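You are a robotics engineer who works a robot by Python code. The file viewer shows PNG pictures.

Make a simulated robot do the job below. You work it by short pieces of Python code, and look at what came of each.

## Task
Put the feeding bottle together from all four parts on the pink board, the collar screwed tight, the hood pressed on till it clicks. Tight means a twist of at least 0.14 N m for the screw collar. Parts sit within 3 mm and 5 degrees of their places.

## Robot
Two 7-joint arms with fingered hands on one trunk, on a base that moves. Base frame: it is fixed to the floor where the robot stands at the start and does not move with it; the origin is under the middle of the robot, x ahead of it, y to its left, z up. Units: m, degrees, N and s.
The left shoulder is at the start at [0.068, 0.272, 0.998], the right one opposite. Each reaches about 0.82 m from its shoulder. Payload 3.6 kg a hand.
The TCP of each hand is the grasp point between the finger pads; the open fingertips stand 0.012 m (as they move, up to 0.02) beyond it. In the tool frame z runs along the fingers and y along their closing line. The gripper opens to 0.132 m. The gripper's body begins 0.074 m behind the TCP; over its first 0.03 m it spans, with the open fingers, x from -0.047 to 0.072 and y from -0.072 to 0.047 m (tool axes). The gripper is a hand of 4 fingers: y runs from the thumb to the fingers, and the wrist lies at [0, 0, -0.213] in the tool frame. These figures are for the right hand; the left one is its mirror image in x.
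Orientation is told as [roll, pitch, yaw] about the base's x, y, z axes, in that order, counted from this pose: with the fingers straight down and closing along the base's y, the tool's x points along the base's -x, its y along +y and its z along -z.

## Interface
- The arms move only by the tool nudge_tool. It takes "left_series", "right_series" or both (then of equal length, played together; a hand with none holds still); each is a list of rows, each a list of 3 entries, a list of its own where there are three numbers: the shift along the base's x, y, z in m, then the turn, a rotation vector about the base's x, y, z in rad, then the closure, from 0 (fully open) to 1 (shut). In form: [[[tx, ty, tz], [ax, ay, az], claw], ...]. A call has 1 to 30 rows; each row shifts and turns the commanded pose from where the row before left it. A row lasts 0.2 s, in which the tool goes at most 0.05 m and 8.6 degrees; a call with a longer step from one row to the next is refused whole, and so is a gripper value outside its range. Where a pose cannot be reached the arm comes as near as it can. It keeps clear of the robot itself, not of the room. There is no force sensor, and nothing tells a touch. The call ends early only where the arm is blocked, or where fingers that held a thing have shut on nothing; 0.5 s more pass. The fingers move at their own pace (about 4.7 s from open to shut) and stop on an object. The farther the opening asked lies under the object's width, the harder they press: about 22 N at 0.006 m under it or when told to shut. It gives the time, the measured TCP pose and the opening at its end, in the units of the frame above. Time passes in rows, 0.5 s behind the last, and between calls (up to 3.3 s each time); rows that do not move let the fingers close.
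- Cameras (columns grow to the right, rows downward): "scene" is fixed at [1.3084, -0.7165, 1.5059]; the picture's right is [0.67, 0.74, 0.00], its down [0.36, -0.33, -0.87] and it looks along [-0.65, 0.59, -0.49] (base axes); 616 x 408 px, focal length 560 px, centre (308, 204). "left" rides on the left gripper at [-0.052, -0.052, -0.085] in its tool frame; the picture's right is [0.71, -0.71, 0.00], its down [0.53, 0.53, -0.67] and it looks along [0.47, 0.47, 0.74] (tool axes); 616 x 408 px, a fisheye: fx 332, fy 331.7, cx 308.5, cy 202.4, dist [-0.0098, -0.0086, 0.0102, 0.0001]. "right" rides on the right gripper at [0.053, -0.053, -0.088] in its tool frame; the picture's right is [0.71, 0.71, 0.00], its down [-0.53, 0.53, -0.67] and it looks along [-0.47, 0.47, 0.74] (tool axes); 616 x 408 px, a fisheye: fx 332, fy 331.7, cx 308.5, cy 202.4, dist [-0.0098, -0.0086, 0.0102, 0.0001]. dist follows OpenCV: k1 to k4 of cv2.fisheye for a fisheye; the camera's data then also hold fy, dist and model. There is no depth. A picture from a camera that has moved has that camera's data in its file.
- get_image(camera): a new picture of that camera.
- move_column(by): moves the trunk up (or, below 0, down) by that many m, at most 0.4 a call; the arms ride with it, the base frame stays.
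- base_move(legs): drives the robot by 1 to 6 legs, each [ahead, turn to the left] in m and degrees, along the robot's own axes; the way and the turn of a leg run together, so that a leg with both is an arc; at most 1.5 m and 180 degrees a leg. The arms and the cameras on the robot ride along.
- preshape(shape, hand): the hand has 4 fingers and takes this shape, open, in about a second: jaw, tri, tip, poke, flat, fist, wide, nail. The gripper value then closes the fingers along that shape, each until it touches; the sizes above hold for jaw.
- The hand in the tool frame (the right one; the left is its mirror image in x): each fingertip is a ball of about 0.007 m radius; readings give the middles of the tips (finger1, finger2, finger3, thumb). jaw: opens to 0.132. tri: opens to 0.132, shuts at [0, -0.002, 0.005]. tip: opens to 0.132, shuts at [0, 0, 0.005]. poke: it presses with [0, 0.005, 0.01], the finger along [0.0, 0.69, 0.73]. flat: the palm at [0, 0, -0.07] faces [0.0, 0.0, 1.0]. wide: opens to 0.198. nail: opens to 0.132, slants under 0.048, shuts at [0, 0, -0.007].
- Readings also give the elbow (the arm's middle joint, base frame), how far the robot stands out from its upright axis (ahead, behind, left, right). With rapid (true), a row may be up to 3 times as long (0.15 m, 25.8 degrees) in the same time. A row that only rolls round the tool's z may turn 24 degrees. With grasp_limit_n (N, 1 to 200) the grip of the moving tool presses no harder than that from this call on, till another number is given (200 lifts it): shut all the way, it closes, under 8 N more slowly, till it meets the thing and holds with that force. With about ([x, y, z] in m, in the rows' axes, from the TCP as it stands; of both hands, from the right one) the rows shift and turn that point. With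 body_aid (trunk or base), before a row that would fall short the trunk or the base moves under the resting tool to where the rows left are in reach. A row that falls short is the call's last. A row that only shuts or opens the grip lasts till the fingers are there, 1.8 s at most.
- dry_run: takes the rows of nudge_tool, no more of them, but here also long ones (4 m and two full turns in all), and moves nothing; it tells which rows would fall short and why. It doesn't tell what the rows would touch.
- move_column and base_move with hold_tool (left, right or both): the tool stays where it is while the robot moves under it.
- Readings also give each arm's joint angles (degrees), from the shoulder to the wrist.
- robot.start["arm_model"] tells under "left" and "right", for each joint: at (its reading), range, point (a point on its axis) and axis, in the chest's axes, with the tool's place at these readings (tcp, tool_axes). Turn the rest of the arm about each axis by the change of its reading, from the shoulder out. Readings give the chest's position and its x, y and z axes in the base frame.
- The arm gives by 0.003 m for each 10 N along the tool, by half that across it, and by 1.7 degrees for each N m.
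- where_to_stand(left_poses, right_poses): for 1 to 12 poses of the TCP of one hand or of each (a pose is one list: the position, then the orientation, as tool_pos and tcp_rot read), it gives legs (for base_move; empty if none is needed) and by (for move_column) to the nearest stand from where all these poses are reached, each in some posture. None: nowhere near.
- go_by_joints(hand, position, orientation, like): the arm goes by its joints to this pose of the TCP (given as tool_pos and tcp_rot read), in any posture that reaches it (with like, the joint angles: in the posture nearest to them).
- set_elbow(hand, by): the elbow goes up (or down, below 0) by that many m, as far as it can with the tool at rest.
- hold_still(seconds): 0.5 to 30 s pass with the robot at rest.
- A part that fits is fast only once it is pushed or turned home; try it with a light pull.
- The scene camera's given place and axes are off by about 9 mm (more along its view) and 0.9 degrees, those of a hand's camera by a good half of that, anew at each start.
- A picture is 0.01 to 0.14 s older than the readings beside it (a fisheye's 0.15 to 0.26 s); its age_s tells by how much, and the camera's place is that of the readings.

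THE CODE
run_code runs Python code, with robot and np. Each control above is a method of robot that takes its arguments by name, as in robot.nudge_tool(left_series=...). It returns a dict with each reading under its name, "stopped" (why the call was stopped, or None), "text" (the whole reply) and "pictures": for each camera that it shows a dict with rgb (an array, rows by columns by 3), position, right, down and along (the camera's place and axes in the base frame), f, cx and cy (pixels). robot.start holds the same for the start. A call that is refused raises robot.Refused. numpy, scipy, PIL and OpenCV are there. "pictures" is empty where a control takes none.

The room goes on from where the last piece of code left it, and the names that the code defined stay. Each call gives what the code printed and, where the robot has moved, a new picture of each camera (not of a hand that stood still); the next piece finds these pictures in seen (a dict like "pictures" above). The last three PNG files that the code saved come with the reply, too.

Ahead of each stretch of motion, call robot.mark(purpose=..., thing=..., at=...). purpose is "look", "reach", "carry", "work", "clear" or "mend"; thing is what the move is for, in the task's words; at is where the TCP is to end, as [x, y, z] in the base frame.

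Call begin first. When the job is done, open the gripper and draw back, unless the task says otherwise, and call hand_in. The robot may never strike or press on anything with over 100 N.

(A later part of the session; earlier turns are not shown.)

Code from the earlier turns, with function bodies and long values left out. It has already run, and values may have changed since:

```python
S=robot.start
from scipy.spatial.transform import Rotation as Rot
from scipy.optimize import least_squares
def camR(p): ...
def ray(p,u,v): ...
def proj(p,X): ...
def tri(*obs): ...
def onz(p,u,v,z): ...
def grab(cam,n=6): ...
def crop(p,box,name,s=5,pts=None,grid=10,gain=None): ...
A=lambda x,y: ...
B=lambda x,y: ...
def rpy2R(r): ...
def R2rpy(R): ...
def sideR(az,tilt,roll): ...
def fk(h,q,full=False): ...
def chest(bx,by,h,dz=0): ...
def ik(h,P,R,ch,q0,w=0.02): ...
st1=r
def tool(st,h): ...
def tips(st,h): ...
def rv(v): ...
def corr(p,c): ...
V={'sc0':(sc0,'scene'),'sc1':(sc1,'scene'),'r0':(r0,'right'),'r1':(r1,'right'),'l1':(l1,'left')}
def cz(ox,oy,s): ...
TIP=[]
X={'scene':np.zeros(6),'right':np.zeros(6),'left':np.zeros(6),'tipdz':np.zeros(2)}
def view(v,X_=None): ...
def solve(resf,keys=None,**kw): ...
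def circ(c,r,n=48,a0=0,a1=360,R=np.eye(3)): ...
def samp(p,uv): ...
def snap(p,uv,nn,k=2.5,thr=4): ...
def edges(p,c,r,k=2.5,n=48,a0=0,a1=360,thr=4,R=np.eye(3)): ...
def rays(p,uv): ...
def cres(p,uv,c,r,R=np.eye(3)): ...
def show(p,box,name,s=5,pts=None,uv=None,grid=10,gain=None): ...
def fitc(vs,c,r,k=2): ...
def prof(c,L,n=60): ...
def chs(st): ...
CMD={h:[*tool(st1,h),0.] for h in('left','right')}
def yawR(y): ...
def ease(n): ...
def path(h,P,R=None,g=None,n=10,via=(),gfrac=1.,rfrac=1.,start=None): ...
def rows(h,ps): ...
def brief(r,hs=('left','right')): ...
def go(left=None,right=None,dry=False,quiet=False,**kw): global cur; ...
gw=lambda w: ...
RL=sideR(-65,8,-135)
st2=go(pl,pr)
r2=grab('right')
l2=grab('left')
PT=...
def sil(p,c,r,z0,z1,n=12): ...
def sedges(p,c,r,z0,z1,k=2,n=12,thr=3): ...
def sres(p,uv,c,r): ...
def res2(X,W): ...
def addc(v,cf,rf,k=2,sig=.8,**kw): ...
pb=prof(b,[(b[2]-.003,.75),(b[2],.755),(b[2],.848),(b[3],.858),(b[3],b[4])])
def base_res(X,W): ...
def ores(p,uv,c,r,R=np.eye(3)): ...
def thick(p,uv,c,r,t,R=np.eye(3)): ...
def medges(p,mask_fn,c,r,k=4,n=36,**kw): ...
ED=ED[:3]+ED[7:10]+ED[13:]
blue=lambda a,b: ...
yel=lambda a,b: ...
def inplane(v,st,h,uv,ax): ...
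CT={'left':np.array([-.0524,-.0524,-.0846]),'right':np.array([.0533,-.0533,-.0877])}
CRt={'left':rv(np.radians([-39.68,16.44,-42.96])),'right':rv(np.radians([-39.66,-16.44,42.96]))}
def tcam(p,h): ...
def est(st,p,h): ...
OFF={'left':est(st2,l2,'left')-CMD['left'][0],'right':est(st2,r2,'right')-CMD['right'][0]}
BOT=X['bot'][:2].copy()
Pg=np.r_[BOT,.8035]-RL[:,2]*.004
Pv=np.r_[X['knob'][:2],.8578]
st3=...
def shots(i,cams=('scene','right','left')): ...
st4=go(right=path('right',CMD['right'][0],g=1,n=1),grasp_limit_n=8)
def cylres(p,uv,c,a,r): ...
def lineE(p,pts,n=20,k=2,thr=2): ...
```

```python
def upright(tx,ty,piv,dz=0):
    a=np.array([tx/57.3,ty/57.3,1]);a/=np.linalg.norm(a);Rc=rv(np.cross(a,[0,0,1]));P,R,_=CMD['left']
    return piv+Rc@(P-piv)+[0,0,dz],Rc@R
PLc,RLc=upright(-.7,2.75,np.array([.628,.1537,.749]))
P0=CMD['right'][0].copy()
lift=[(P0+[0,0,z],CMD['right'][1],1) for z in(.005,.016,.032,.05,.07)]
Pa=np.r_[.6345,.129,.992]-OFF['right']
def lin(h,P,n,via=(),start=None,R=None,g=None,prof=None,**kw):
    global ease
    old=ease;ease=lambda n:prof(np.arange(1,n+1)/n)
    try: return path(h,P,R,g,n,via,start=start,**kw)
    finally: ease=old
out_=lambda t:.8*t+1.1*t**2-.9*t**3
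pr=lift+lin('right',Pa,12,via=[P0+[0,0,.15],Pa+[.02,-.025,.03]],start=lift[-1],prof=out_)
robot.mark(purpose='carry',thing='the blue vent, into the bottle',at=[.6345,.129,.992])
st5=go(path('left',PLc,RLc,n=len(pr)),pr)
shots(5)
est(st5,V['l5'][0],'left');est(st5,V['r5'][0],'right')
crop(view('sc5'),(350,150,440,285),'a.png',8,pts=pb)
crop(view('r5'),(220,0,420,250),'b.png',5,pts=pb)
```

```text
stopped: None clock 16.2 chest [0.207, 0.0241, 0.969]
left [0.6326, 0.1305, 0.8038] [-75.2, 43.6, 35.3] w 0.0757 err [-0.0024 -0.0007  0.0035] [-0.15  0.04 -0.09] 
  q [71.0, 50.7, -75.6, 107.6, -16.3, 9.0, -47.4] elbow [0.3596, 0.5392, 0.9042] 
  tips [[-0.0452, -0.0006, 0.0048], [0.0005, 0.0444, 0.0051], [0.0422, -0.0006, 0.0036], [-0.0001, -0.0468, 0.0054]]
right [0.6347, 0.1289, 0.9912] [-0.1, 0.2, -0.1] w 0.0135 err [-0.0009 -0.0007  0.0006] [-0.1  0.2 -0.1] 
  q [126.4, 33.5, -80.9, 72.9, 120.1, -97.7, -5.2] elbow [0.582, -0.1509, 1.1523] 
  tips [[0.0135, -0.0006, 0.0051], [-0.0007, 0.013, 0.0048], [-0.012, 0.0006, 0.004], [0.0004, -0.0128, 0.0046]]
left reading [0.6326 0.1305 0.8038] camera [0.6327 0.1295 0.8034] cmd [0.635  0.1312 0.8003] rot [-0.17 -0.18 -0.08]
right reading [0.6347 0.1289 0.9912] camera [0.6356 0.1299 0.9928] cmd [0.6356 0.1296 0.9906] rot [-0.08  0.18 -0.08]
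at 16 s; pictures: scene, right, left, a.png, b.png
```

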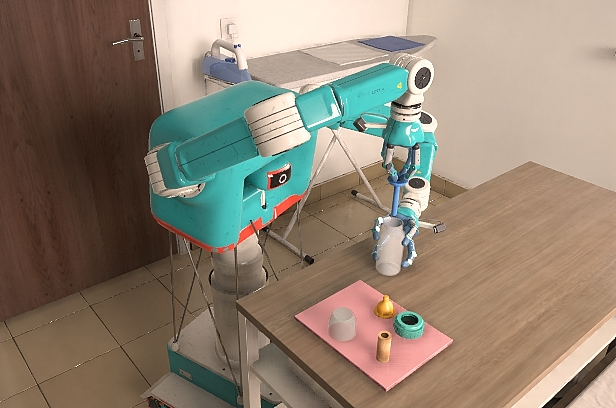

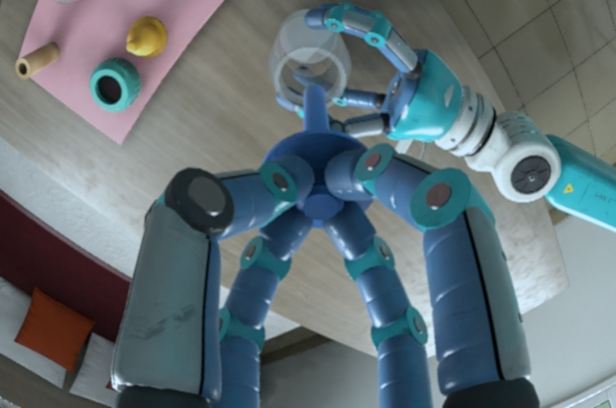

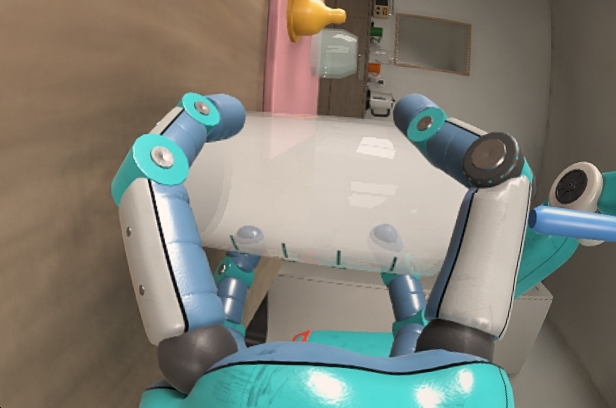

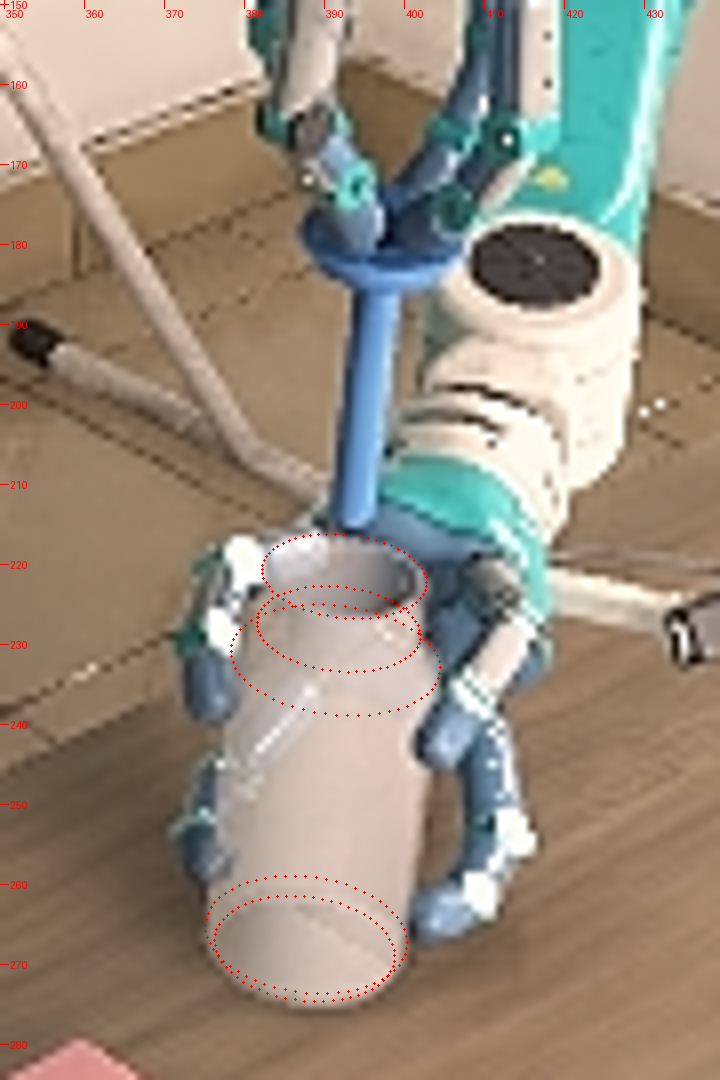

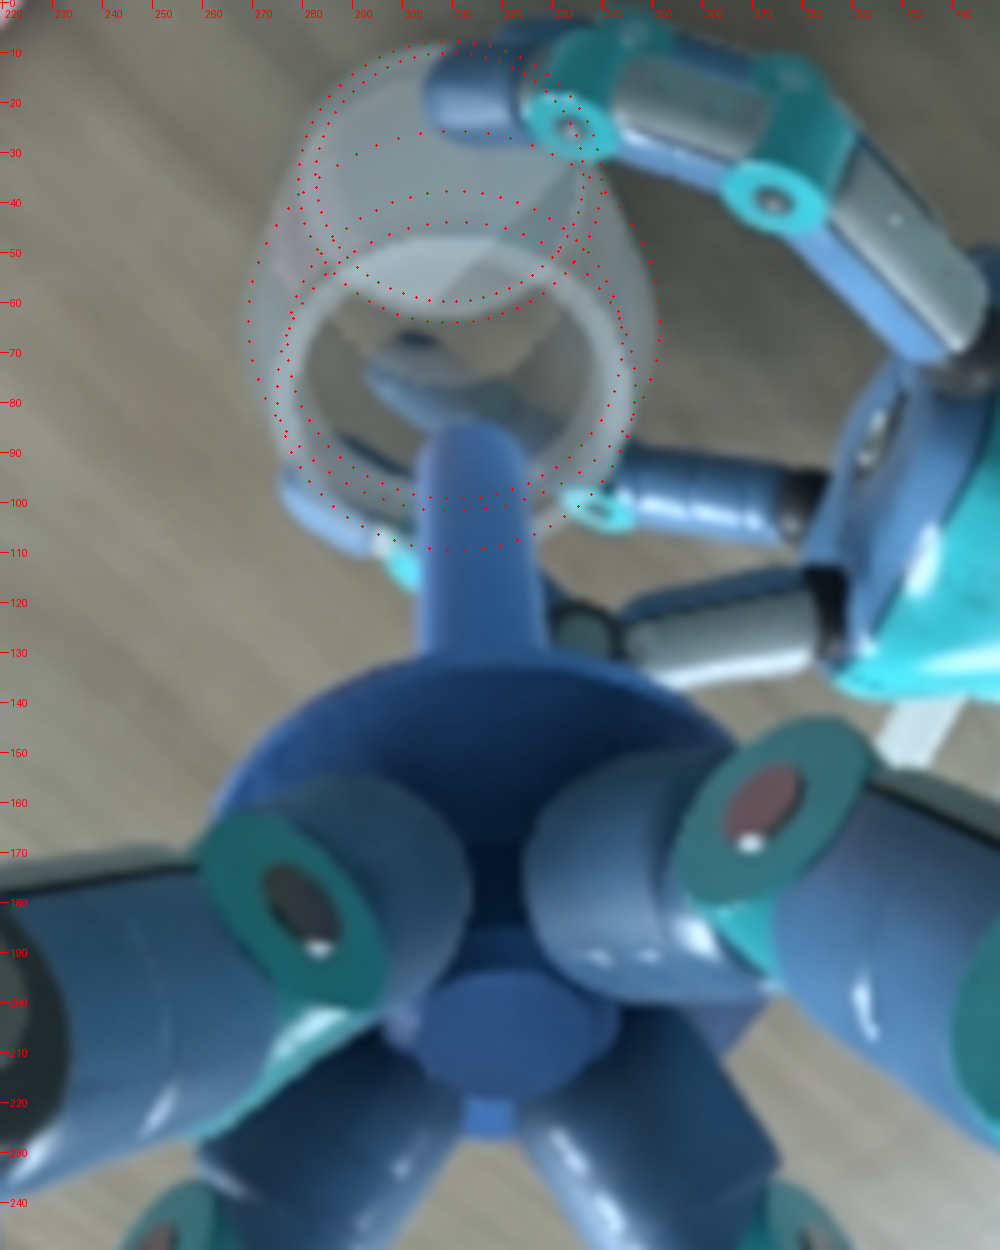

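```python
OFF['right']=np.array([-.0009,-.0005,.0015])
def fuse(v,st,h):
    p=V[v][0];p=p.get('raw',p);a,b=tool(st,h),tcam(p,h);P=.3*a[0]+.3*b[0]+.4*(CMD[h][0]+OFF[h]);R=Rot.from_matrix([a[1],b[1]]).mean().as_matrix()
    q=dict(p);q['raw']=p;q['position']=P+R@CT[h];q['right'],q['down'],q['along']=(R@CRt[h]).T;q['tool']=(P,R);V[v]=(q,h);return P,R
P5,R5=fuse('r5',st5,'right')
p=view('l5');E=np.r_[lineE(p,[(248,112),(320,114),(390,120)]),lineE(p,[(205,248),(300,263),(420,276)],30)]
s=least_squares(lambda x:cylres(p,E,np.r_[x[:2],803]/1e3,np.r_[x[2:]/57.3,1],.0287),[634,129,0,0.],loss='cauchy',f_scale=.3);print('bottle from left',s.x)
p=view('r5');q=view('sc5');c=cz(220,0,5)
Eo=np.array([c(*u) for u in[(277,390),(290,325),(335,268),(400,240),(455,235),(520,245),(580,280),(622,335),(634,390),(622,450),(560,525),(300,470),(350,520)]])
m=Eo.mean(0);Eo,ok=snap(p,Eo,(Eo-m)/np.linalg.norm(Eo-m,axis=1)[:,None],1.5,1)
Ei=np.array([c(*u) for u in[(300,390),(315,330),(590,325),(612,390),(600,440),(320,455),(370,505),(550,505)]])
Ei,ok=snap(p,Ei,(Ei-m)/np.linalg.norm(Ei-m,axis=1)[:,None],1.5,1)
for z in(.873,.875,.877):
    s=least_squares(lambda x:np.r_[cres(p,Eo,[x[0],x[1],z],x[2]),cres(p,Ei,[x[0],x[1],z],x[3])],[.634,.129,.022,.0195],loss='cauchy',f_scale=.4,x_scale=1e-3);print(z,s.x,np.median(abs(s.fun)),proj(q,[*s.x[:2],z]))
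# vent
def axR(t): 
    a=np.r_[np.asarray(t)/57.3,1];a/=np.linalg.norm(a);return rv(np.cross([0,0,1],a))
Ed=lineE(p,[c(*u) for u in[(250,755),(320,692),(400,660)]],8);Ed=np.r_[Ed,lineE(p,[c(*u) for u in[(580,657),(650,685),(725,740)]],8),[c(488,1140),c(775,1020),c(735,1068)]]
Ek=np.array([c(*u) for u in[(505,972),(416,1035),(593,1035),(500,1100),(445,987),(565,987)]])
Et=np.r_[lineE(p,[c(417,480),c(416,640)],6),lineE(p,[c(524,480),c(546,630)],6)]
cs=cz(350,150,8);Es=np.r_[lineE(q,[cs(353,310),cs(333,500)],8,1.2),lineE(q,[cs(393,310),cs(372,500)],8,1.2)]
pl_=view('l5');El=np.r_[lineE(pl_,[(545,207),(610,215)],8,3),lineE(pl_,[(545,231),(610,241)],8,3)]
def f(x):
    c0=x[:3]/1e3;R=axR(x[3:5]);a=R[:,2]
    return np.r_[thick(p,Ed,c0,.022,.002,R),cres(p,Ek,c0+a*.0105,.006,R),cylres(p,Et,c0,a,x[5]/1e3),cylres(q,Es,c0+np.array(q['right'])*x[6]/1e3,a,x[5]/1e3),cylres(pl_,El,c0+[x[7]/1e3,0,0],a,x[5]/1e3),x[6]*.3,x[7]*.3]
s=least_squares(f,np.r_[P5*1e3-[0,0,12.3],0,0,5.5,0,0],loss='cauchy',f_scale=.5);print('vent',s.x,np.median(abs(s.fun)),'rel',s.x[:3]/1e3-P5)
vx=s.x
crop(pl_,(480,150,616,290),'a.png',6,pts=sil(pl_,vx[:3]/1e3,.0055,.89,.97))
show(p,(220,0,420,250),'b.png',5,uv=np.r_[Eo,Ei,Ed,Ek,Et],pts=np.r_[circ(vx[:3]/1e3,.022,R=axR(vx[3:5]))])
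```

```text
bottle from left [634.9047 128.0984  -0.0927   0.3704]
0.873 [0.6358 0.1297 0.0226 0.0195] 0.23722323828723368 [[393.0579 222.4484]]
0.875 [0.6353 0.1292 0.0224 0.0193] 0.23721743498959155 [[392.8    221.6532]]
0.877 [0.6348 0.1286 0.0221 0.0191] 0.23722907338687166 [[392.5418 220.8569]]
vent [632.4847 130.3094 982.8042  -0.029    0.7613   6.0011   1.7769   0.502 ] 0.1612327497458248 rel [-0.0025  0.001  -0.0092]
at 16 s; pictures: a.png, b.png
```

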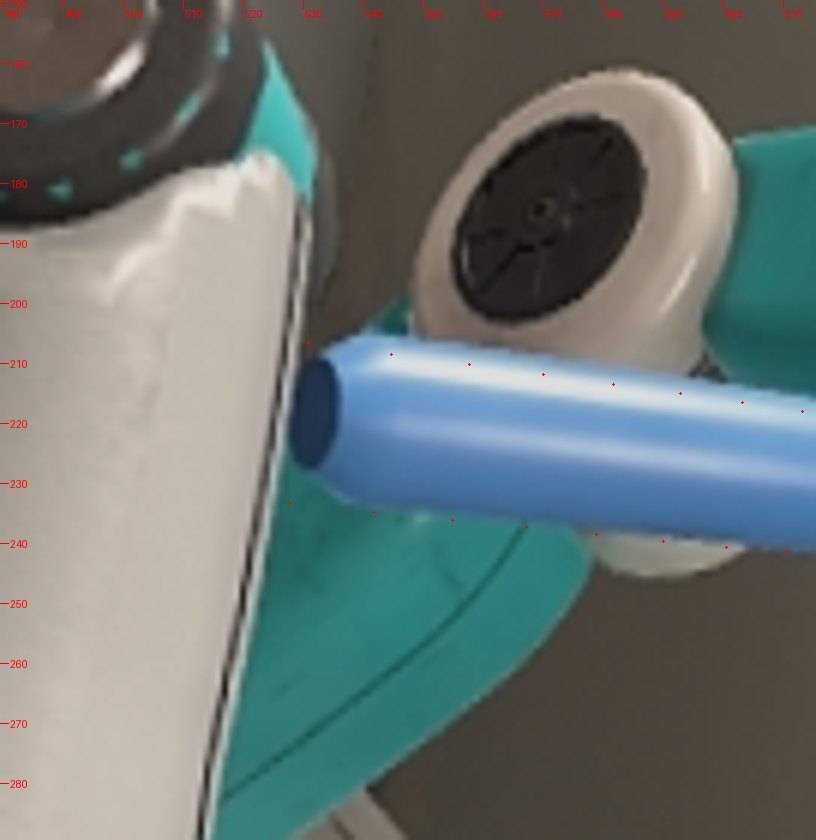

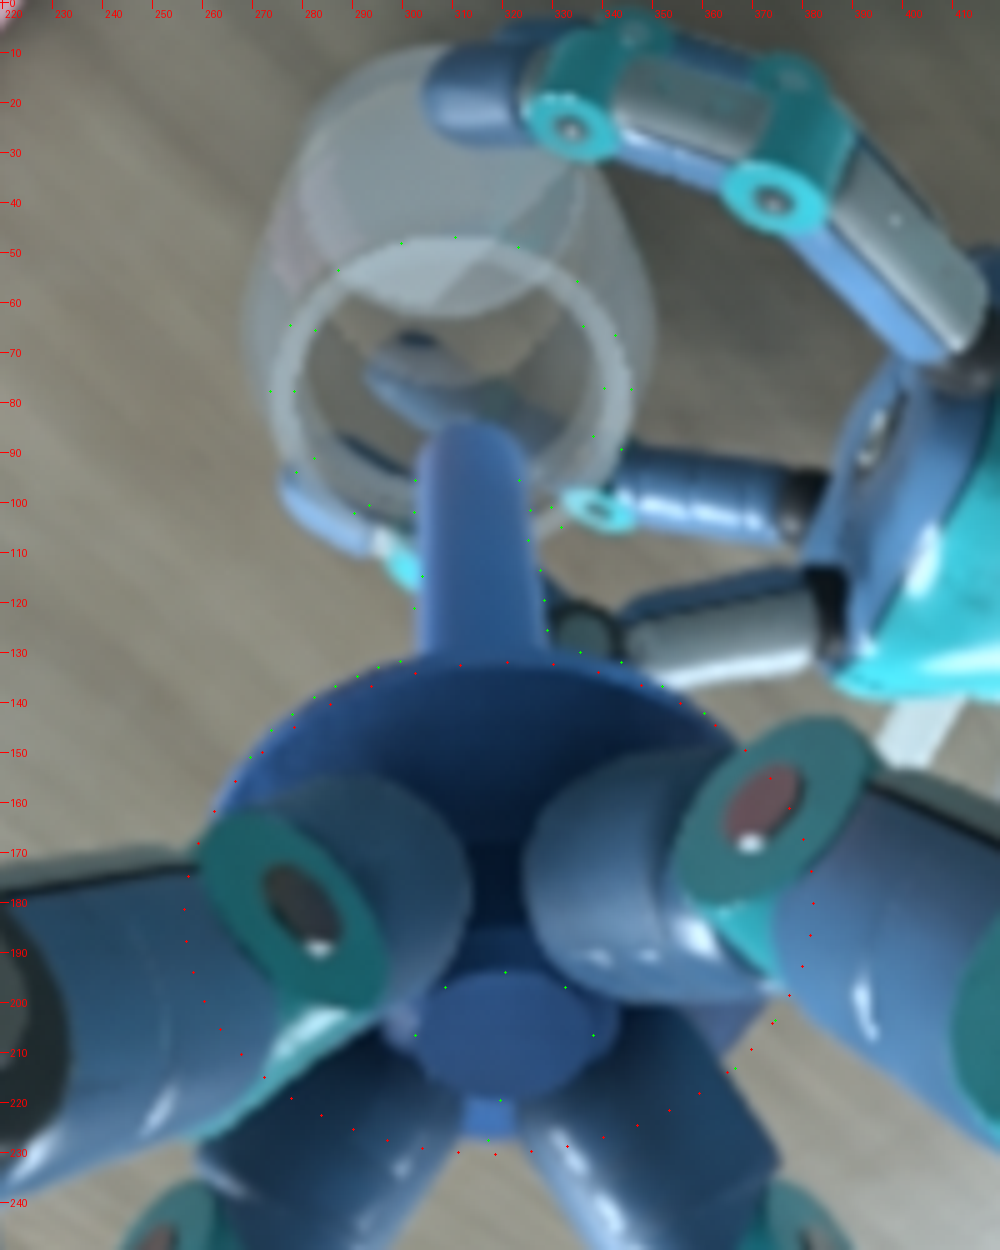

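```python
def fuse(v,st,h,cmd=None):
    p=V[v][0];p=p.get('raw',p);a,b=tool(st,h),tcam(p,h)
    P=(a[0]+b[0])/2 if cmd is False else .3*a[0]+.3*b[0]+.4*((CMD[h][0] if cmd is None else np.array(cmd))+OFF[h])
    R=Rot.from_matrix([a[1],b[1]]).mean().as_matrix()
    q=dict(p);q['raw']=p;q['position']=P+R@CT[h];q['right'],q['down'],q['along']=(R@CRt[h]).T;q['tool']=(P,R);V[v]=(q,h);return P,R
OFF['left']=np.array([-.0019,-.0014,.002])
fuse('r0',S,'right',False);fuse('r1',st1,'right',False);fuse('r2',st2,'right',[.8235,-.0987,.89]);fuse('r3',st3,'right',[.8246,-.0965,.8564])
fuse('l2',st2,'left',[.6067,.1908,.8257]);fuse('l3',st3,'left',[.6344,.1337,.8014])
for v in('r3','r5','l3'):X['n_'+v]=np.zeros(6)
def toolview(h,X):
    p=dict(V['r1' if h=='right' else 'l1'][0]);p['position']=CT[h];p['right'],p['down'],p['along']=CRt[h].T;return corr(p,X[h])
SYM=np.array([(316.3,168),(315.3,226),(317.1,150),(315.5,236),(316.3,60),(314.3,283)])
def base_res(X,W):
    r=[];T={h:toolview(h,X) for h in('left','right')}
    r+=list(X['scene']/[.006,.006,.02,.012,.012,.015]);r+=list(X['tipdz']/.001)
    for h in ('left','right'): r+=list(X[h]/[.004,.004,.012,.007,.007,.007])
    for k in X:
        if k.startswith('n_'): r+=list(X[k]/[.0005,.0005,.0005,.0012,.0012,.0012])
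    for v,st,h,i,uv,s in TIP:
        P,R=tool(st,h);t=np.array(st[h+'_fingertips'][i]);t=t+[0,0,X['tipdz'][0]]+X['tipdz'][1]*np.r_[t[:2]/np.linalg.norm(t[:2]),0]
        r+=list(((proj(W[v],P+R@t) if v[0]=='s' else proj(T[h],t))[0]-uv)/s)
    q=T['right']['position']+.11*rays(T['right'],SYM);r+=list((q[:,0]+q[:,1])*.707/.0003)
    for n,v,uv in PT: r+=list((proj(W[v],X[n])[0]-uv)/(2 if n in('disc','tfl') else .5))
    return r
PT+=[('knob','r3',cz(220,110,5)(491,469))]
def bline(v,n1,n2,t0,t1,n=10):
    p=view(v);t=np.linspace(t0,t1,n)[:,None];Q=X[n1]*(1-t)+X[n2]*t;uv=proj(p,Q);tt=proj(p,Q+(X[n2]-X[n1])*.01)-uv;tt/=np.linalg.norm(tt,axis=1)[:,None]
    e,ok=snap(p,uv,np.c_[tt[:,1],-tt[:,0]],3.5,3);E=e[ok]
    def f(X,p):
        nn=np.cross(X[n1]-p['position'],X[n2]-p['position']);return rays(p,E)@nn/np.linalg.norm(nn)*p['f']
    ED.append((v,f,.7));print(v,n1,n2,f(X,p).round(1))
bline('r1','c4','c3',.55,.95);bline('r1','c3','c2',.45,.95);bline('r2','c4','c3',.03,.25,5);bline('r2','c4','c3',.7,.97,5);bline('r2','c3','c2',.55,.95);bline('r3','c4','c3',.03,.25);bline('r3','c3','c2',.6,.9)
for v in('r3','r5','sc5'):
    E=medges(view(v),yel,X['tfl'],.022,k=3,n=24);E=E[np.abs(thick(view(v),E,X['tfl'],.022,.002))<2]
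    ED.append((v,lambda X,p,E=E:thick(p,E,X['tfl'],X['rad'][2],.002),1));print(v,len(E))
addc('r5',lambda X:X['ctop'],lambda X:X['rad'][1])
p=view('l3');E=np.r_[lineE(p,[(240,113),(320,115),(395,121)],10),lineE(p,[(202,250),(300,262),(420,271)],10)];ED.append(('l3',lambda X,p,E=E:sres(p,E,X['bot'],X['bot'][2]),.8))
sd,s=solve(res2)
for k in sorted(X): print(k,X[k],sd[k].round(1))
p=view('r5');q=view('sc5');fuse('l5',st5,'left',False);pl_=view('l5')
for z in(.875,.876):
    s=least_squares(lambda x:np.r_[cres(p,Eo,[x[0],x[1],z],x[2]),cres(p,Ei,[x[0],x[1],z],x[3])],[.634,.129,.022,.0195],loss='cauchy',f_scale=.4,x_scale=1e-3);print(z,s.x,np.median(abs(s.fun)),proj(q,[*s.x[:2],z]))
def f(x):
    c0=np.r_[x[:2]/1e3,P5[2]-.012];R=axR(x[3:5]);a=R[:,2]
    return np.r_[thick(p,Ed,c0,x[2]/1e3,.002,R),cres(p,Ek,c0+a*.0105,.006,R),cylres(p,Et,c0,a,x[5]/1e3),cylres(q,Es,c0+np.array(q['right'])*x[6]/1e3,a,x[5]/1e3),cylres(pl_,El,c0+[x[7]/1e3,0,0],a,x[5]/1e3),x[6]*.3,x[7]*.3]
s=least_squares(f,np.r_[P5[:2]*1e3,22,0,0,5.5,0,0],loss='cauchy',f_scale=.5);print('vent',s.x,np.median(abs(s.fun)),'rel',s.x[:2]/1e3-P5[:2],P5)
```

```text
r1 c4 c3 [0.7 0.9 0.8 0.6 0.9 0.9 1.1 1.2 1.2 1.2]
r1 c3 c2 [0.9 0.8 0.7 0.9 0.8 0.8 0.6 0.9 0.9 0.8]
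r2 c4 c3 [0.5 0.7 0.7 0.9 1.2]
r2 c4 c3 [1.9 1.8 2.  1.8 0.7]
r2 c3 c2 [0.9 2.5 0.8 0.9 1.1 1.  1.  1.1 1.  1. ]
r3 c4 c3 [-0.9 -0.9 -0.7 -0.7 -0.7 -0.6 -0.5 -0.5 -0.4 -0.4]
r3 c3 c2 [-0.7  1.9  1.2  1.3  1.2  1.3  1.3  1.2  1.2  1.1]
r3 17
r5 18
sc5 12
rms 0.63 max 5.7
bbot [0.6339 0.1292 0.7508] [0.6 0.9 0.8]
bot [0.6343 0.129  0.0287 0.0224 0.8749 0.753  0.026 ] [0.5 0.8 0.2 0.2 0.8 5.  5. ]
btop [0.6342 0.1289 0.8749] [0.6 0.9 0.8]
c1 [ 0.6294 -0.1472  0.7565] [0.8 0.8 0.8]
c2 [0.6288 0.0424 0.7565] [0.6 0.7 0.8]
c3 [0.8783 0.0425 0.7566] [0.6 0.9 0.8]
c4 [ 0.8783 -0.1474  0.7565] [0.7 0.7 0.8]
ctop [ 0.8023 -0.0001  0.7815] [0.5 0.6 0.9]
disc [ 0.8233 -0.0977  0.8452] [0.4 0.5 0.9]
htop [ 0.7237 -0.1057  0.8027] [0.5 0.6 0.9]
knob [ 0.8233 -0.0976  0.8561] [0.6 0.6 1.1]
left [-0.0033  0.0006 -0.0155 -0.0049 -0.0113  0.0077] [0.8 0.9 1.1 2.8 3.4 2.2]
n_l2 [-0.0002 -0.      0.0002 -0.0002 -0.0004  0.0002] [0.5 0.4 0.5 1.2 1.2 1.2]
n_l3 [-0.     -0.0002 -0.0003  0.0002 -0.     -0.    ] [0.5 0.4 0.5 1.2 1.2 1.2]
n_r0 [ 0.0003  0.0002  0.0001 -0.0002  0.0009  0.    ] [0.5 0.5 0.5 1.  1.1 1.1]
n_r1 [ 0.     -0.0001 -0.0003  0.0005  0.0004  0.0002] [0.4 0.4 0.4 1.  1.  1. ]
n_r2 [-0.0002 -0.001   0.0005  0.0001 -0.0007  0.0002] [0.4 0.4 0.4 1.1 1.1 0.9]
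n_r3 [-0.0006 -0.0003  0.     -0.0001 -0.0004 -0.0003] [0.4 0.4 0.4 1.1 1.2 1. ]
n_r5 [-0.     -0.     -0.0001  0.0001 -0.0002  0.    ] [0.5 0.4 0.5 1.1 1.1 1.1]
rad [0.0219 0.0165 0.022  0.0196] [0.1 0.1 0.1 0.2]
right [-0.0027 -0.0039  0.0062  0.0032  0.0021  0.0022] [0.2 0.6 0.8 1.8 1.6 1.6]
scene [-0.0003 -0.0073  0.0093 -0.004  -0.0103 -0.0241] [1.8 1.9 1.5 1.7 1.7 1.2]
tc [ 0.5048 -0.2052  0.745 ] [0.9 1.1 1.9]
tfl [0.7371 0.0022 0.7599] [0.5 0.6 0.9]
tipdz [-0.0003  0.0006] [0.8 0.3]
zb [0.7565] [0.8]
0.875 [0.6357 0.1281 0.0224 0.0193] 0.23631938666980806 [[392.7412 221.834 ]]
0.876 [0.6354 0.1278 0.0223 0.0192] 0.2363199792727308 [[392.6118 221.4362]]
vent [634.5458 130.86    22.8043   0.4619   1.1671   6.0932   0.1517  -0.9518] 0.24075229533801096 rel [-0.0004  0.0016] [0.635  0.1293 0.992 ]
at 16 s; pictures: none, as the robot has not moved
```

```python
RIM=np.array([.6354,.128,.875])
Rv=rv(np.radians([1.,-.35,0]))@CMD['right'][1]
Pt=np.r_[RIM[:2]+[.0005,-.0012],.906]
robot.mark(purpose='carry',thing='the blue vent, into the bottle',at=[*Pt[:2],.889])
st6=go(right=path('right',Pt-OFF['right'],Rv,n=7))
shots(6,('scene','right'));est(st6,V['r6'][0],'right');P6,R6=fuse('r6',st6,'right')
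pb=prof(RIM,[(.0287,.848),(.0223,.858),(.0223,.875),(.0192,.875)])
crop(view('sc6'),(365,190,425,250),'a.png',14,pts=circ(RIM,.0223))
crop(view('r6'),(230,30,400,240),'b.png',5,pts=pb,gain=1)
```

```text
stopped: None clock 18.1 chest [0.2077, 0.0242, 0.9684]
right [0.6364, 0.1266, 0.906] [0.5, -0.5, 0.0] w 0.0127 err [-0.0004 -0.0007  0.0015] [-0.5  -0.15 -0.  ] 
  q [119.8, 35.4, -84.8, 84.5, 114.9, -86.7, -0.6] elbow [0.6042, -0.1643, 1.123] 
  tips [[0.0135, -0.0006, 0.0051], [-0.0007, 0.013, 0.0048], [-0.0117, -0.0002, 0.0045], [0.0004, -0.0128, 0.0046]]
right reading [0.6364 0.1266 0.906 ] camera [0.637  0.1259 0.9063] cmd [0.6368 0.1273 0.9045] rot [-0.45 -0.11  0.01]
at 18 s; pictures: scene, right, a.png, b.png
```

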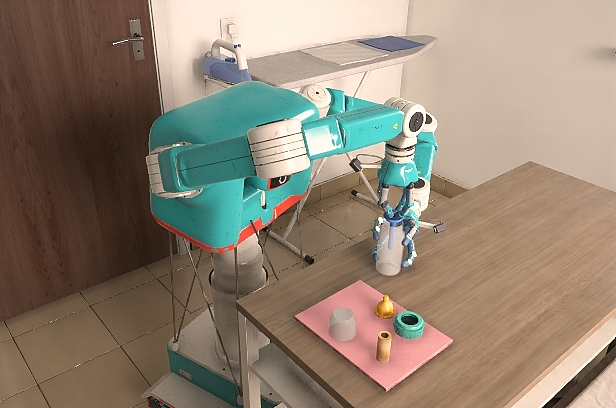

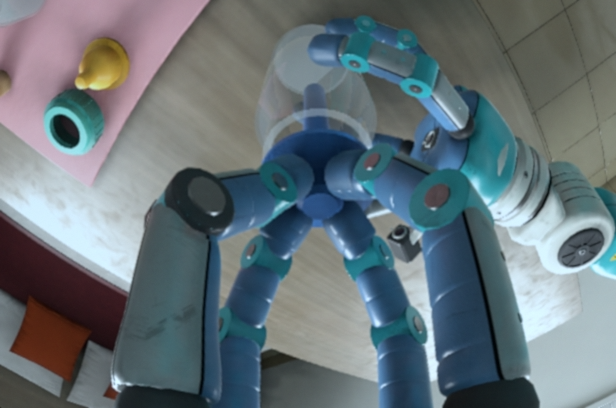

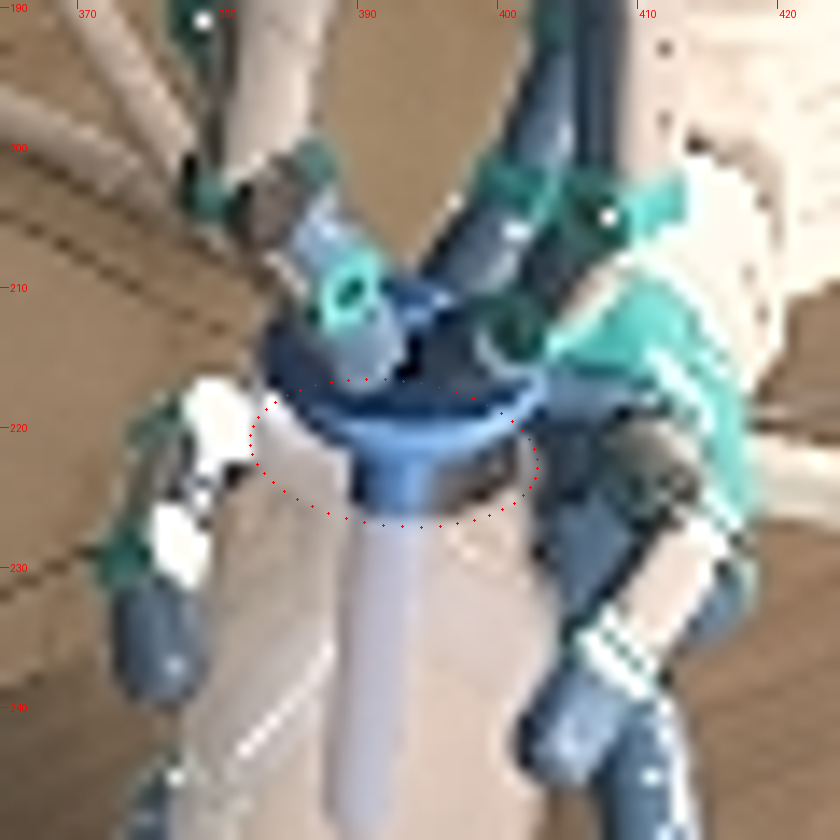

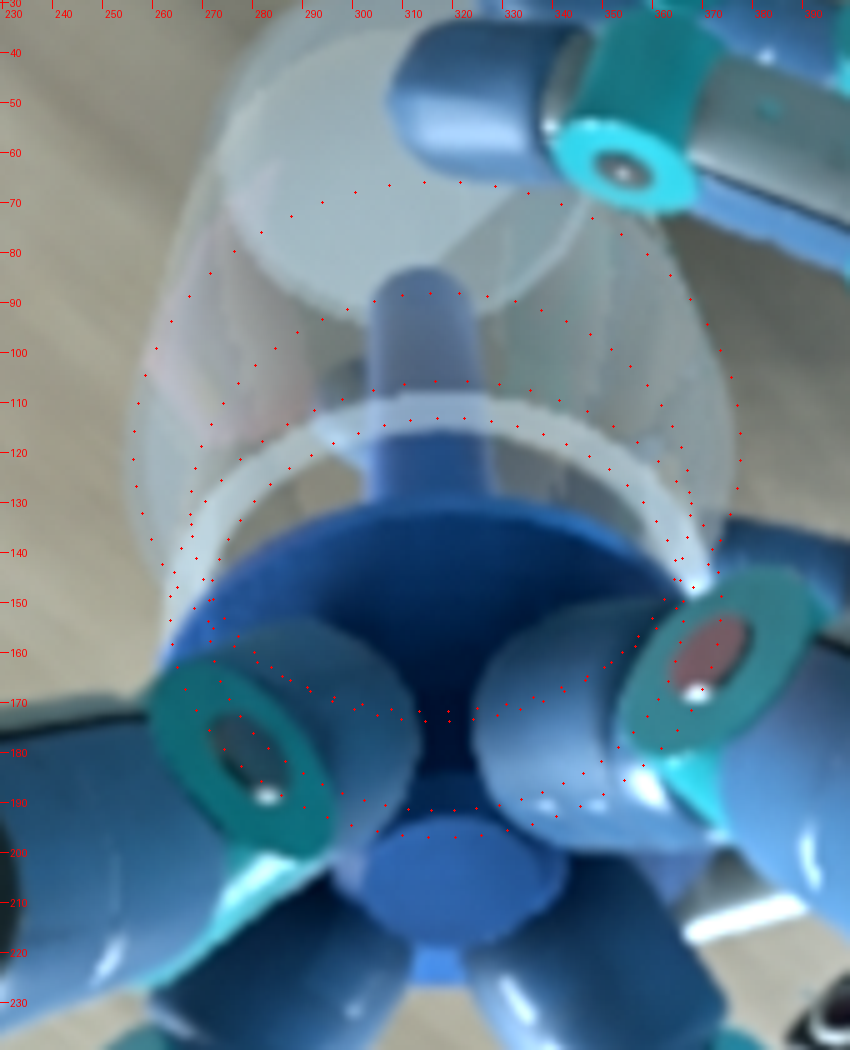

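```python
p=view('r6');c=cz(230,30,5)
def rsnap(p,E,m,k=1.5):
    E=np.array(E,float);e,ok=snap(p,E,(E-m)/np.linalg.norm(E-m,axis=1)[:,None],k,1);return np.where(ok[:,None],e,E)
m=np.array([317,155.])
Eo6=rsnap(p,[c(*u) for u in[(163,620),(175,545),(215,485),(285,427),(440,392),(530,402),(610,437),(670,495),(705,555)]],m)
Ei6=rsnap(p,[c(*u) for u in[(205,580),(235,520),(290,470),(440,429),(530,441),(595,474),(640,515)]],m)
for z in(.875,.876,.877):
    s=least_squares(lambda x:np.r_[cres(p,Eo6,[x[0],x[1],z],.0224+x[2]),cres(p,Ei6,[x[0],x[1],z],.0192-x[2])],[.634,.129,0],loss='cauchy',f_scale=.4,x_scale=1e-3);print(z,s.x,np.median(abs(s.fun)))
Ed6=rsnap(p,[c(*u) for u in[(185,620),(250,552),(340,510),(540,505),(620,540),(670,583),(440,986),(700,890),(672,930)]],np.array([317,180.]))
for dz in(.011,.012,.013):
    s=least_squares(lambda x:thick(p,Ed6,[x[0],x[1],P6[2]-dz],x[2],.002),[.634,.129,.022],loss='cauchy',f_scale=.4,x_scale=1e-3);print(dz,s.x,s.fun.round(1),s.x[:2]-P6[:2])
```

```text
0.875 [ 0.6365  0.1284 -0.    ] 0.1548476616435774
0.876 [ 0.6362  0.128  -0.    ] 0.20107445958899928
0.877 [ 0.6358  0.1277 -0.0001] 0.19561455400763894
0.011 [0.635  0.1267 0.0215] [-0.6  0.1  0.3  0.5 -0.2 -0.2 -0.   2.1  4.2] [-0.0014  0.0002]
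0.012 [0.6356 0.1278 0.0222] [-0.5  0.2  0.3  0.  -1.1 -1.3 -1.4  0.1  2.2] [-0.0008  0.0013]
0.013 [0.6361 0.1284 0.0225] [-0.5  0.2  0.3  0.  -1.1 -1.3 -1.4  0.1  2.2] [-0.0003  0.0019]
at 18 s; pictures: none, as the robot has not moved
```

```python
st7=go(right=path('right',CMD['right'][0]+[.0006,.0006,-.0173],n=4))
shots(7);est(st7,V['r7'][0],'right');P7,R7=fuse('r7',st7,'right')
RIM=np.array([.636,.1282,.875])
pb=prof(RIM,[(.0287,.848),(.0223,.858),(.0223,.875)])
crop(view('sc7'),(365,190,425,250),'a.png',14,pts=circ(RIM,.0223))
show(view('r7'),(230,30,400,240),'b.png',5,pts=pb,uv=Ed6,gain=1)
```

```text
stopped: None clock 19.4 chest [0.2074, 0.0241, 0.9684]
right [0.6368, 0.127, 0.8908] [0.5, -0.5, 0.0] w 0.0134 err [-0.0006 -0.0009  0.0036] [-0.5  -0.15 -0.  ] 
  q [118.4, 35.0, -85.3, 85.3, 113.6, -85.3, 0.0] elbow [0.6077, -0.1641, 1.1142] 
  tips [[0.0135, -0.0006, 0.0051], [-0.0007, 0.013, 0.0048], [-0.0117, -0.0002, 0.0045], [0.0004, -0.0128, 0.0046]]
right reading [0.6368 0.127  0.8908] camera [0.6367 0.1259 0.8906] cmd [0.6374 0.1279 0.8872] rot [-0.57 -0.04 -0.06]
at 19 s; pictures: scene, right, a.png, b.png
```

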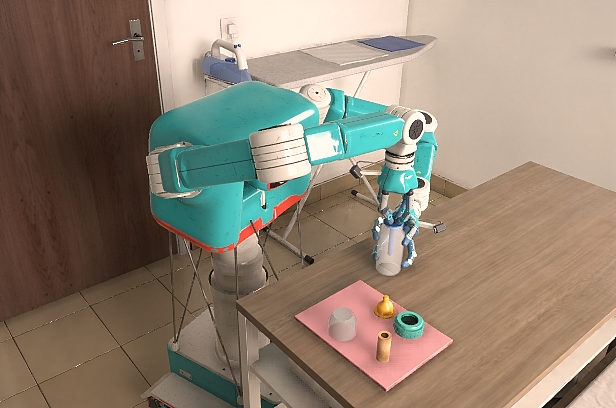

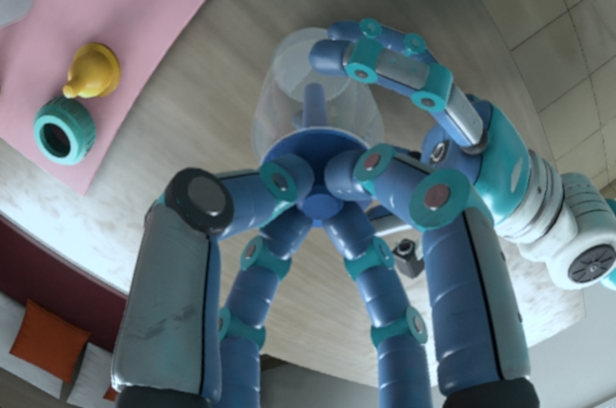

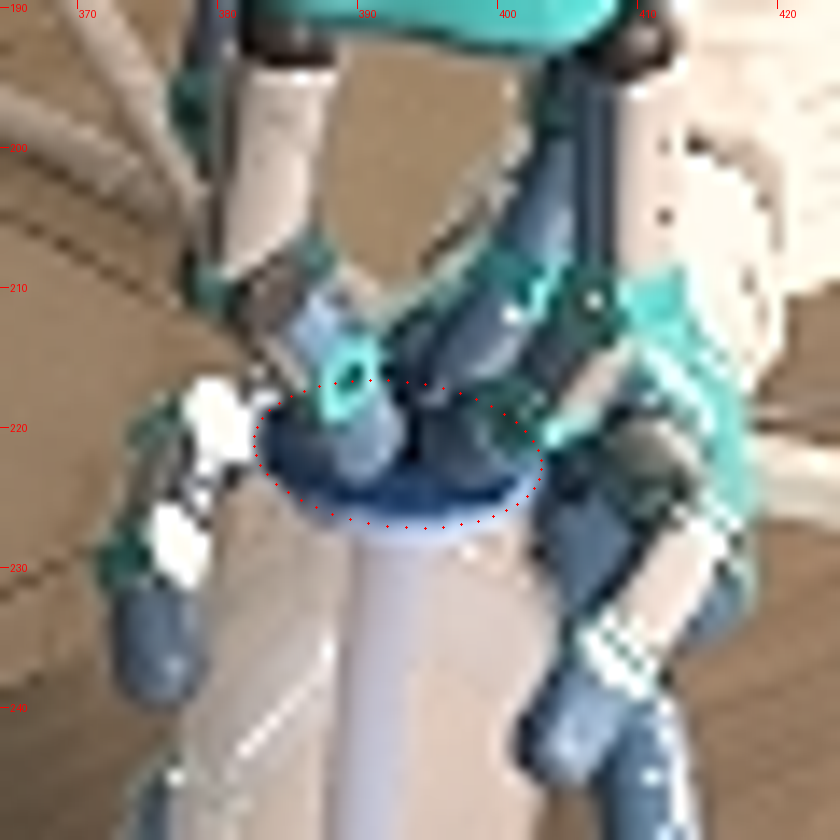

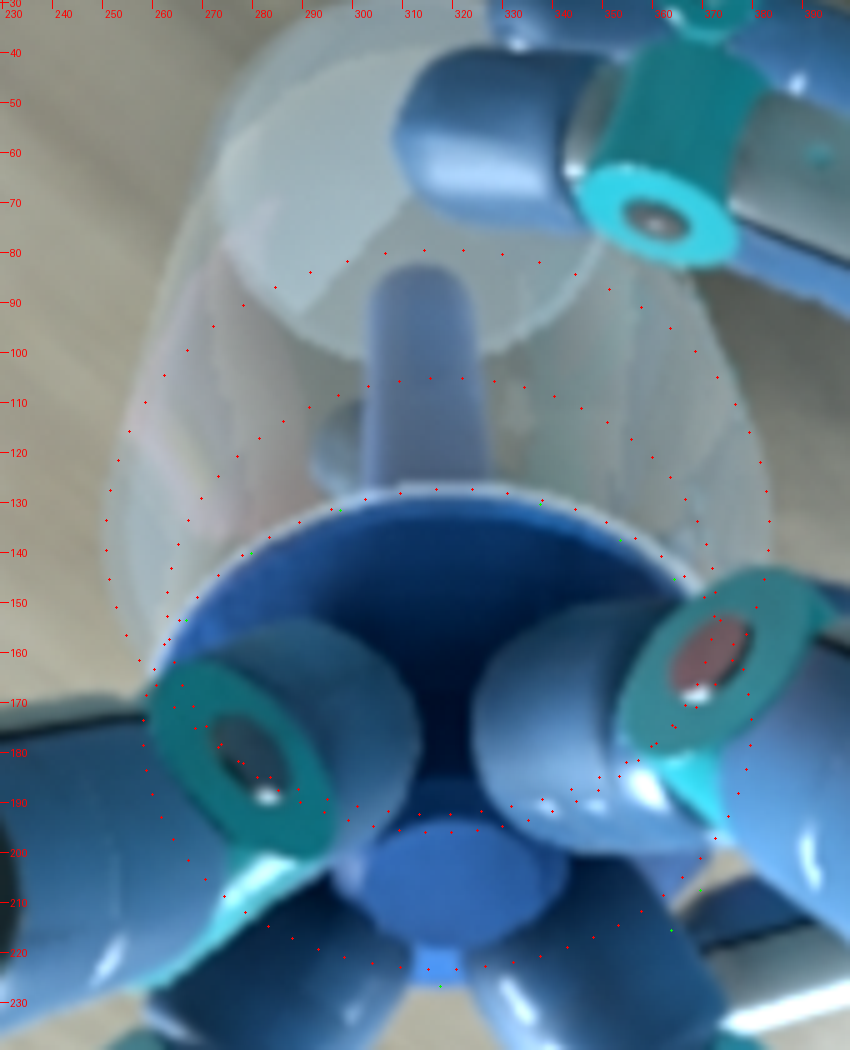

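```python
p=view('l5')
crop(p,(275,0,375,90),'a.png',10,pts=np.r_[prof(X['tfl'],[(.022,.7599),(.016,.762),(.0155,.77),(.012,.779),(.006,.788),(.006,.796)],24),prof(X['htop'],[(.0272,.7565),(.0272,.783),(.0196,.8027)],24)])
crop(view('r7'),(20,30,140,180),'b.png',7,pts=prof(X['ctop'],[(.028,.7565),(.028,.772),(.025,.773),(.025,.779),(.0165,.7815)],36))
```

```text
at 19 s; pictures: a.png, b.png
```

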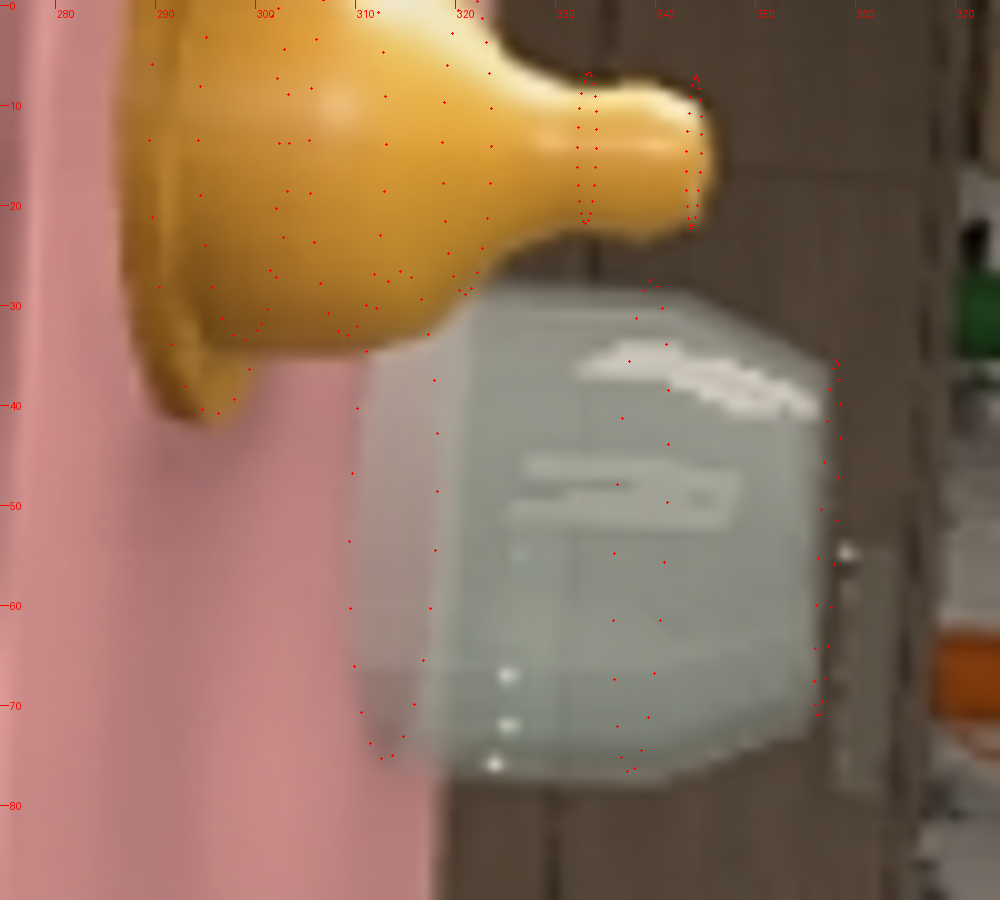

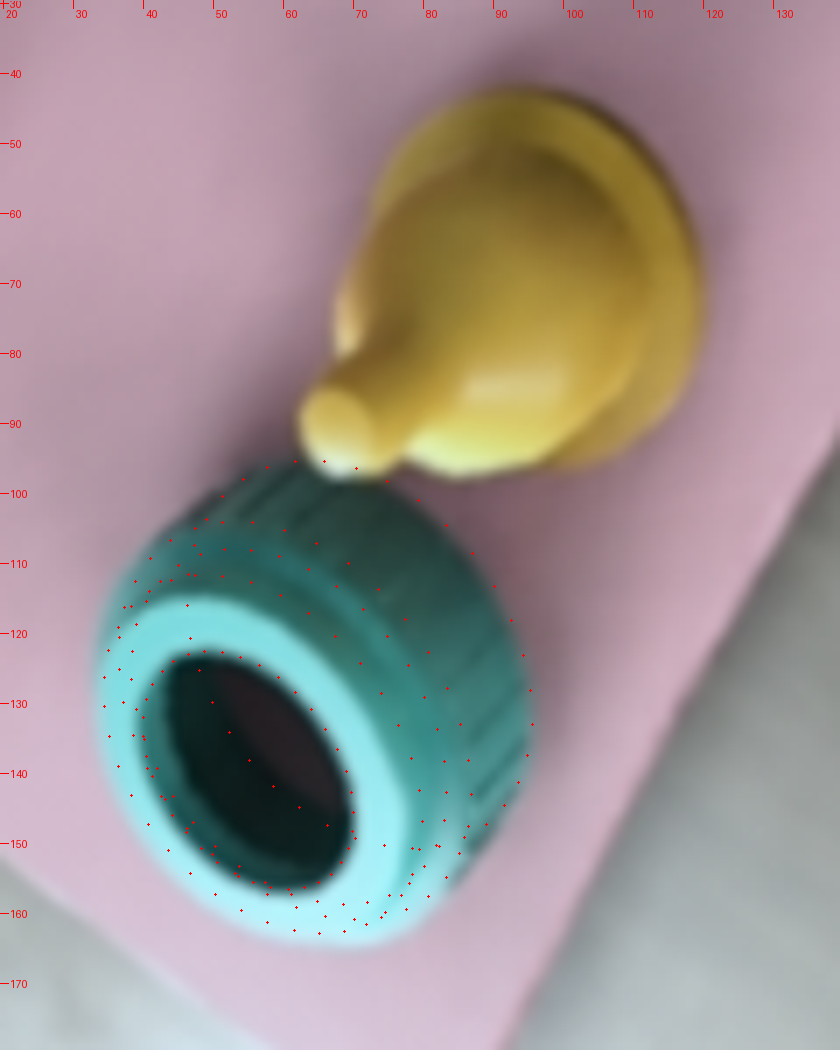

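```python
robot.mark(purpose='clear',thing='the blue vent',at=list(P7))
go(right=path('right',CMD['right'][0],g=gw(.028),n=1),quiet=True)
Pt=np.r_[X['tfl'][:2],.7945]
robot.mark(purpose='reach',thing='the teat',at=list(Pt))
P0=CMD['right'][0].copy()
RD=rpy2R([.35,0,0])
st8=go(right=path('right',Pt-OFF['right'],RD,n=14,via=[P0+[0,0,.05],P0+[0,0,.08],Pt+[0,0,.15],Pt+[0,0,.07]]))
shots(8);est(st8,V['r8'][0],'right');P8,R8=fuse('r8',st8,'right')
crop(view('sc8'),(365,190,425,250),'a.png',14,pts=circ(RIM+[0,0,.002],.022))
crop(view('r8'),(220,80,420,260),'b.png',5,pts=prof(X['tfl'],[(.022,.7599),(.0045,.7975)]))
crop(view('l8'),(270,0,400,90),'c.png',8)
```

```text
stopped: None clock 24.2 chest [0.2074, 0.025, 0.9699]
right [0.7361, 0.0014, 0.7942] [0.3, 0.2, 0.0] w 0.0296 err [-0.0019 -0.0013  0.0012] [-0.05  0.2   0.  ] 
  q [104.6, 51.0, -91.3, 89.0, 105.0, -78.0, -16.3] elbow [0.6293, -0.2622, 1.0629] 
  tips [[0.0211, 0.0004, 0.0054], [-0.0003, 0.0211, 0.0051], [-0.0208, 0.0001, 0.0048], [-0.0001, -0.0207, 0.0043]]
right reading [0.7361 0.0014 0.7942] camera [0.7381 0.0017 0.7943] cmd [0.738  0.0027 0.793 ] rot [-0.01  0.22 -0.01]
at 24 s; pictures: scene, right, a.png, b.png, c.png
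```

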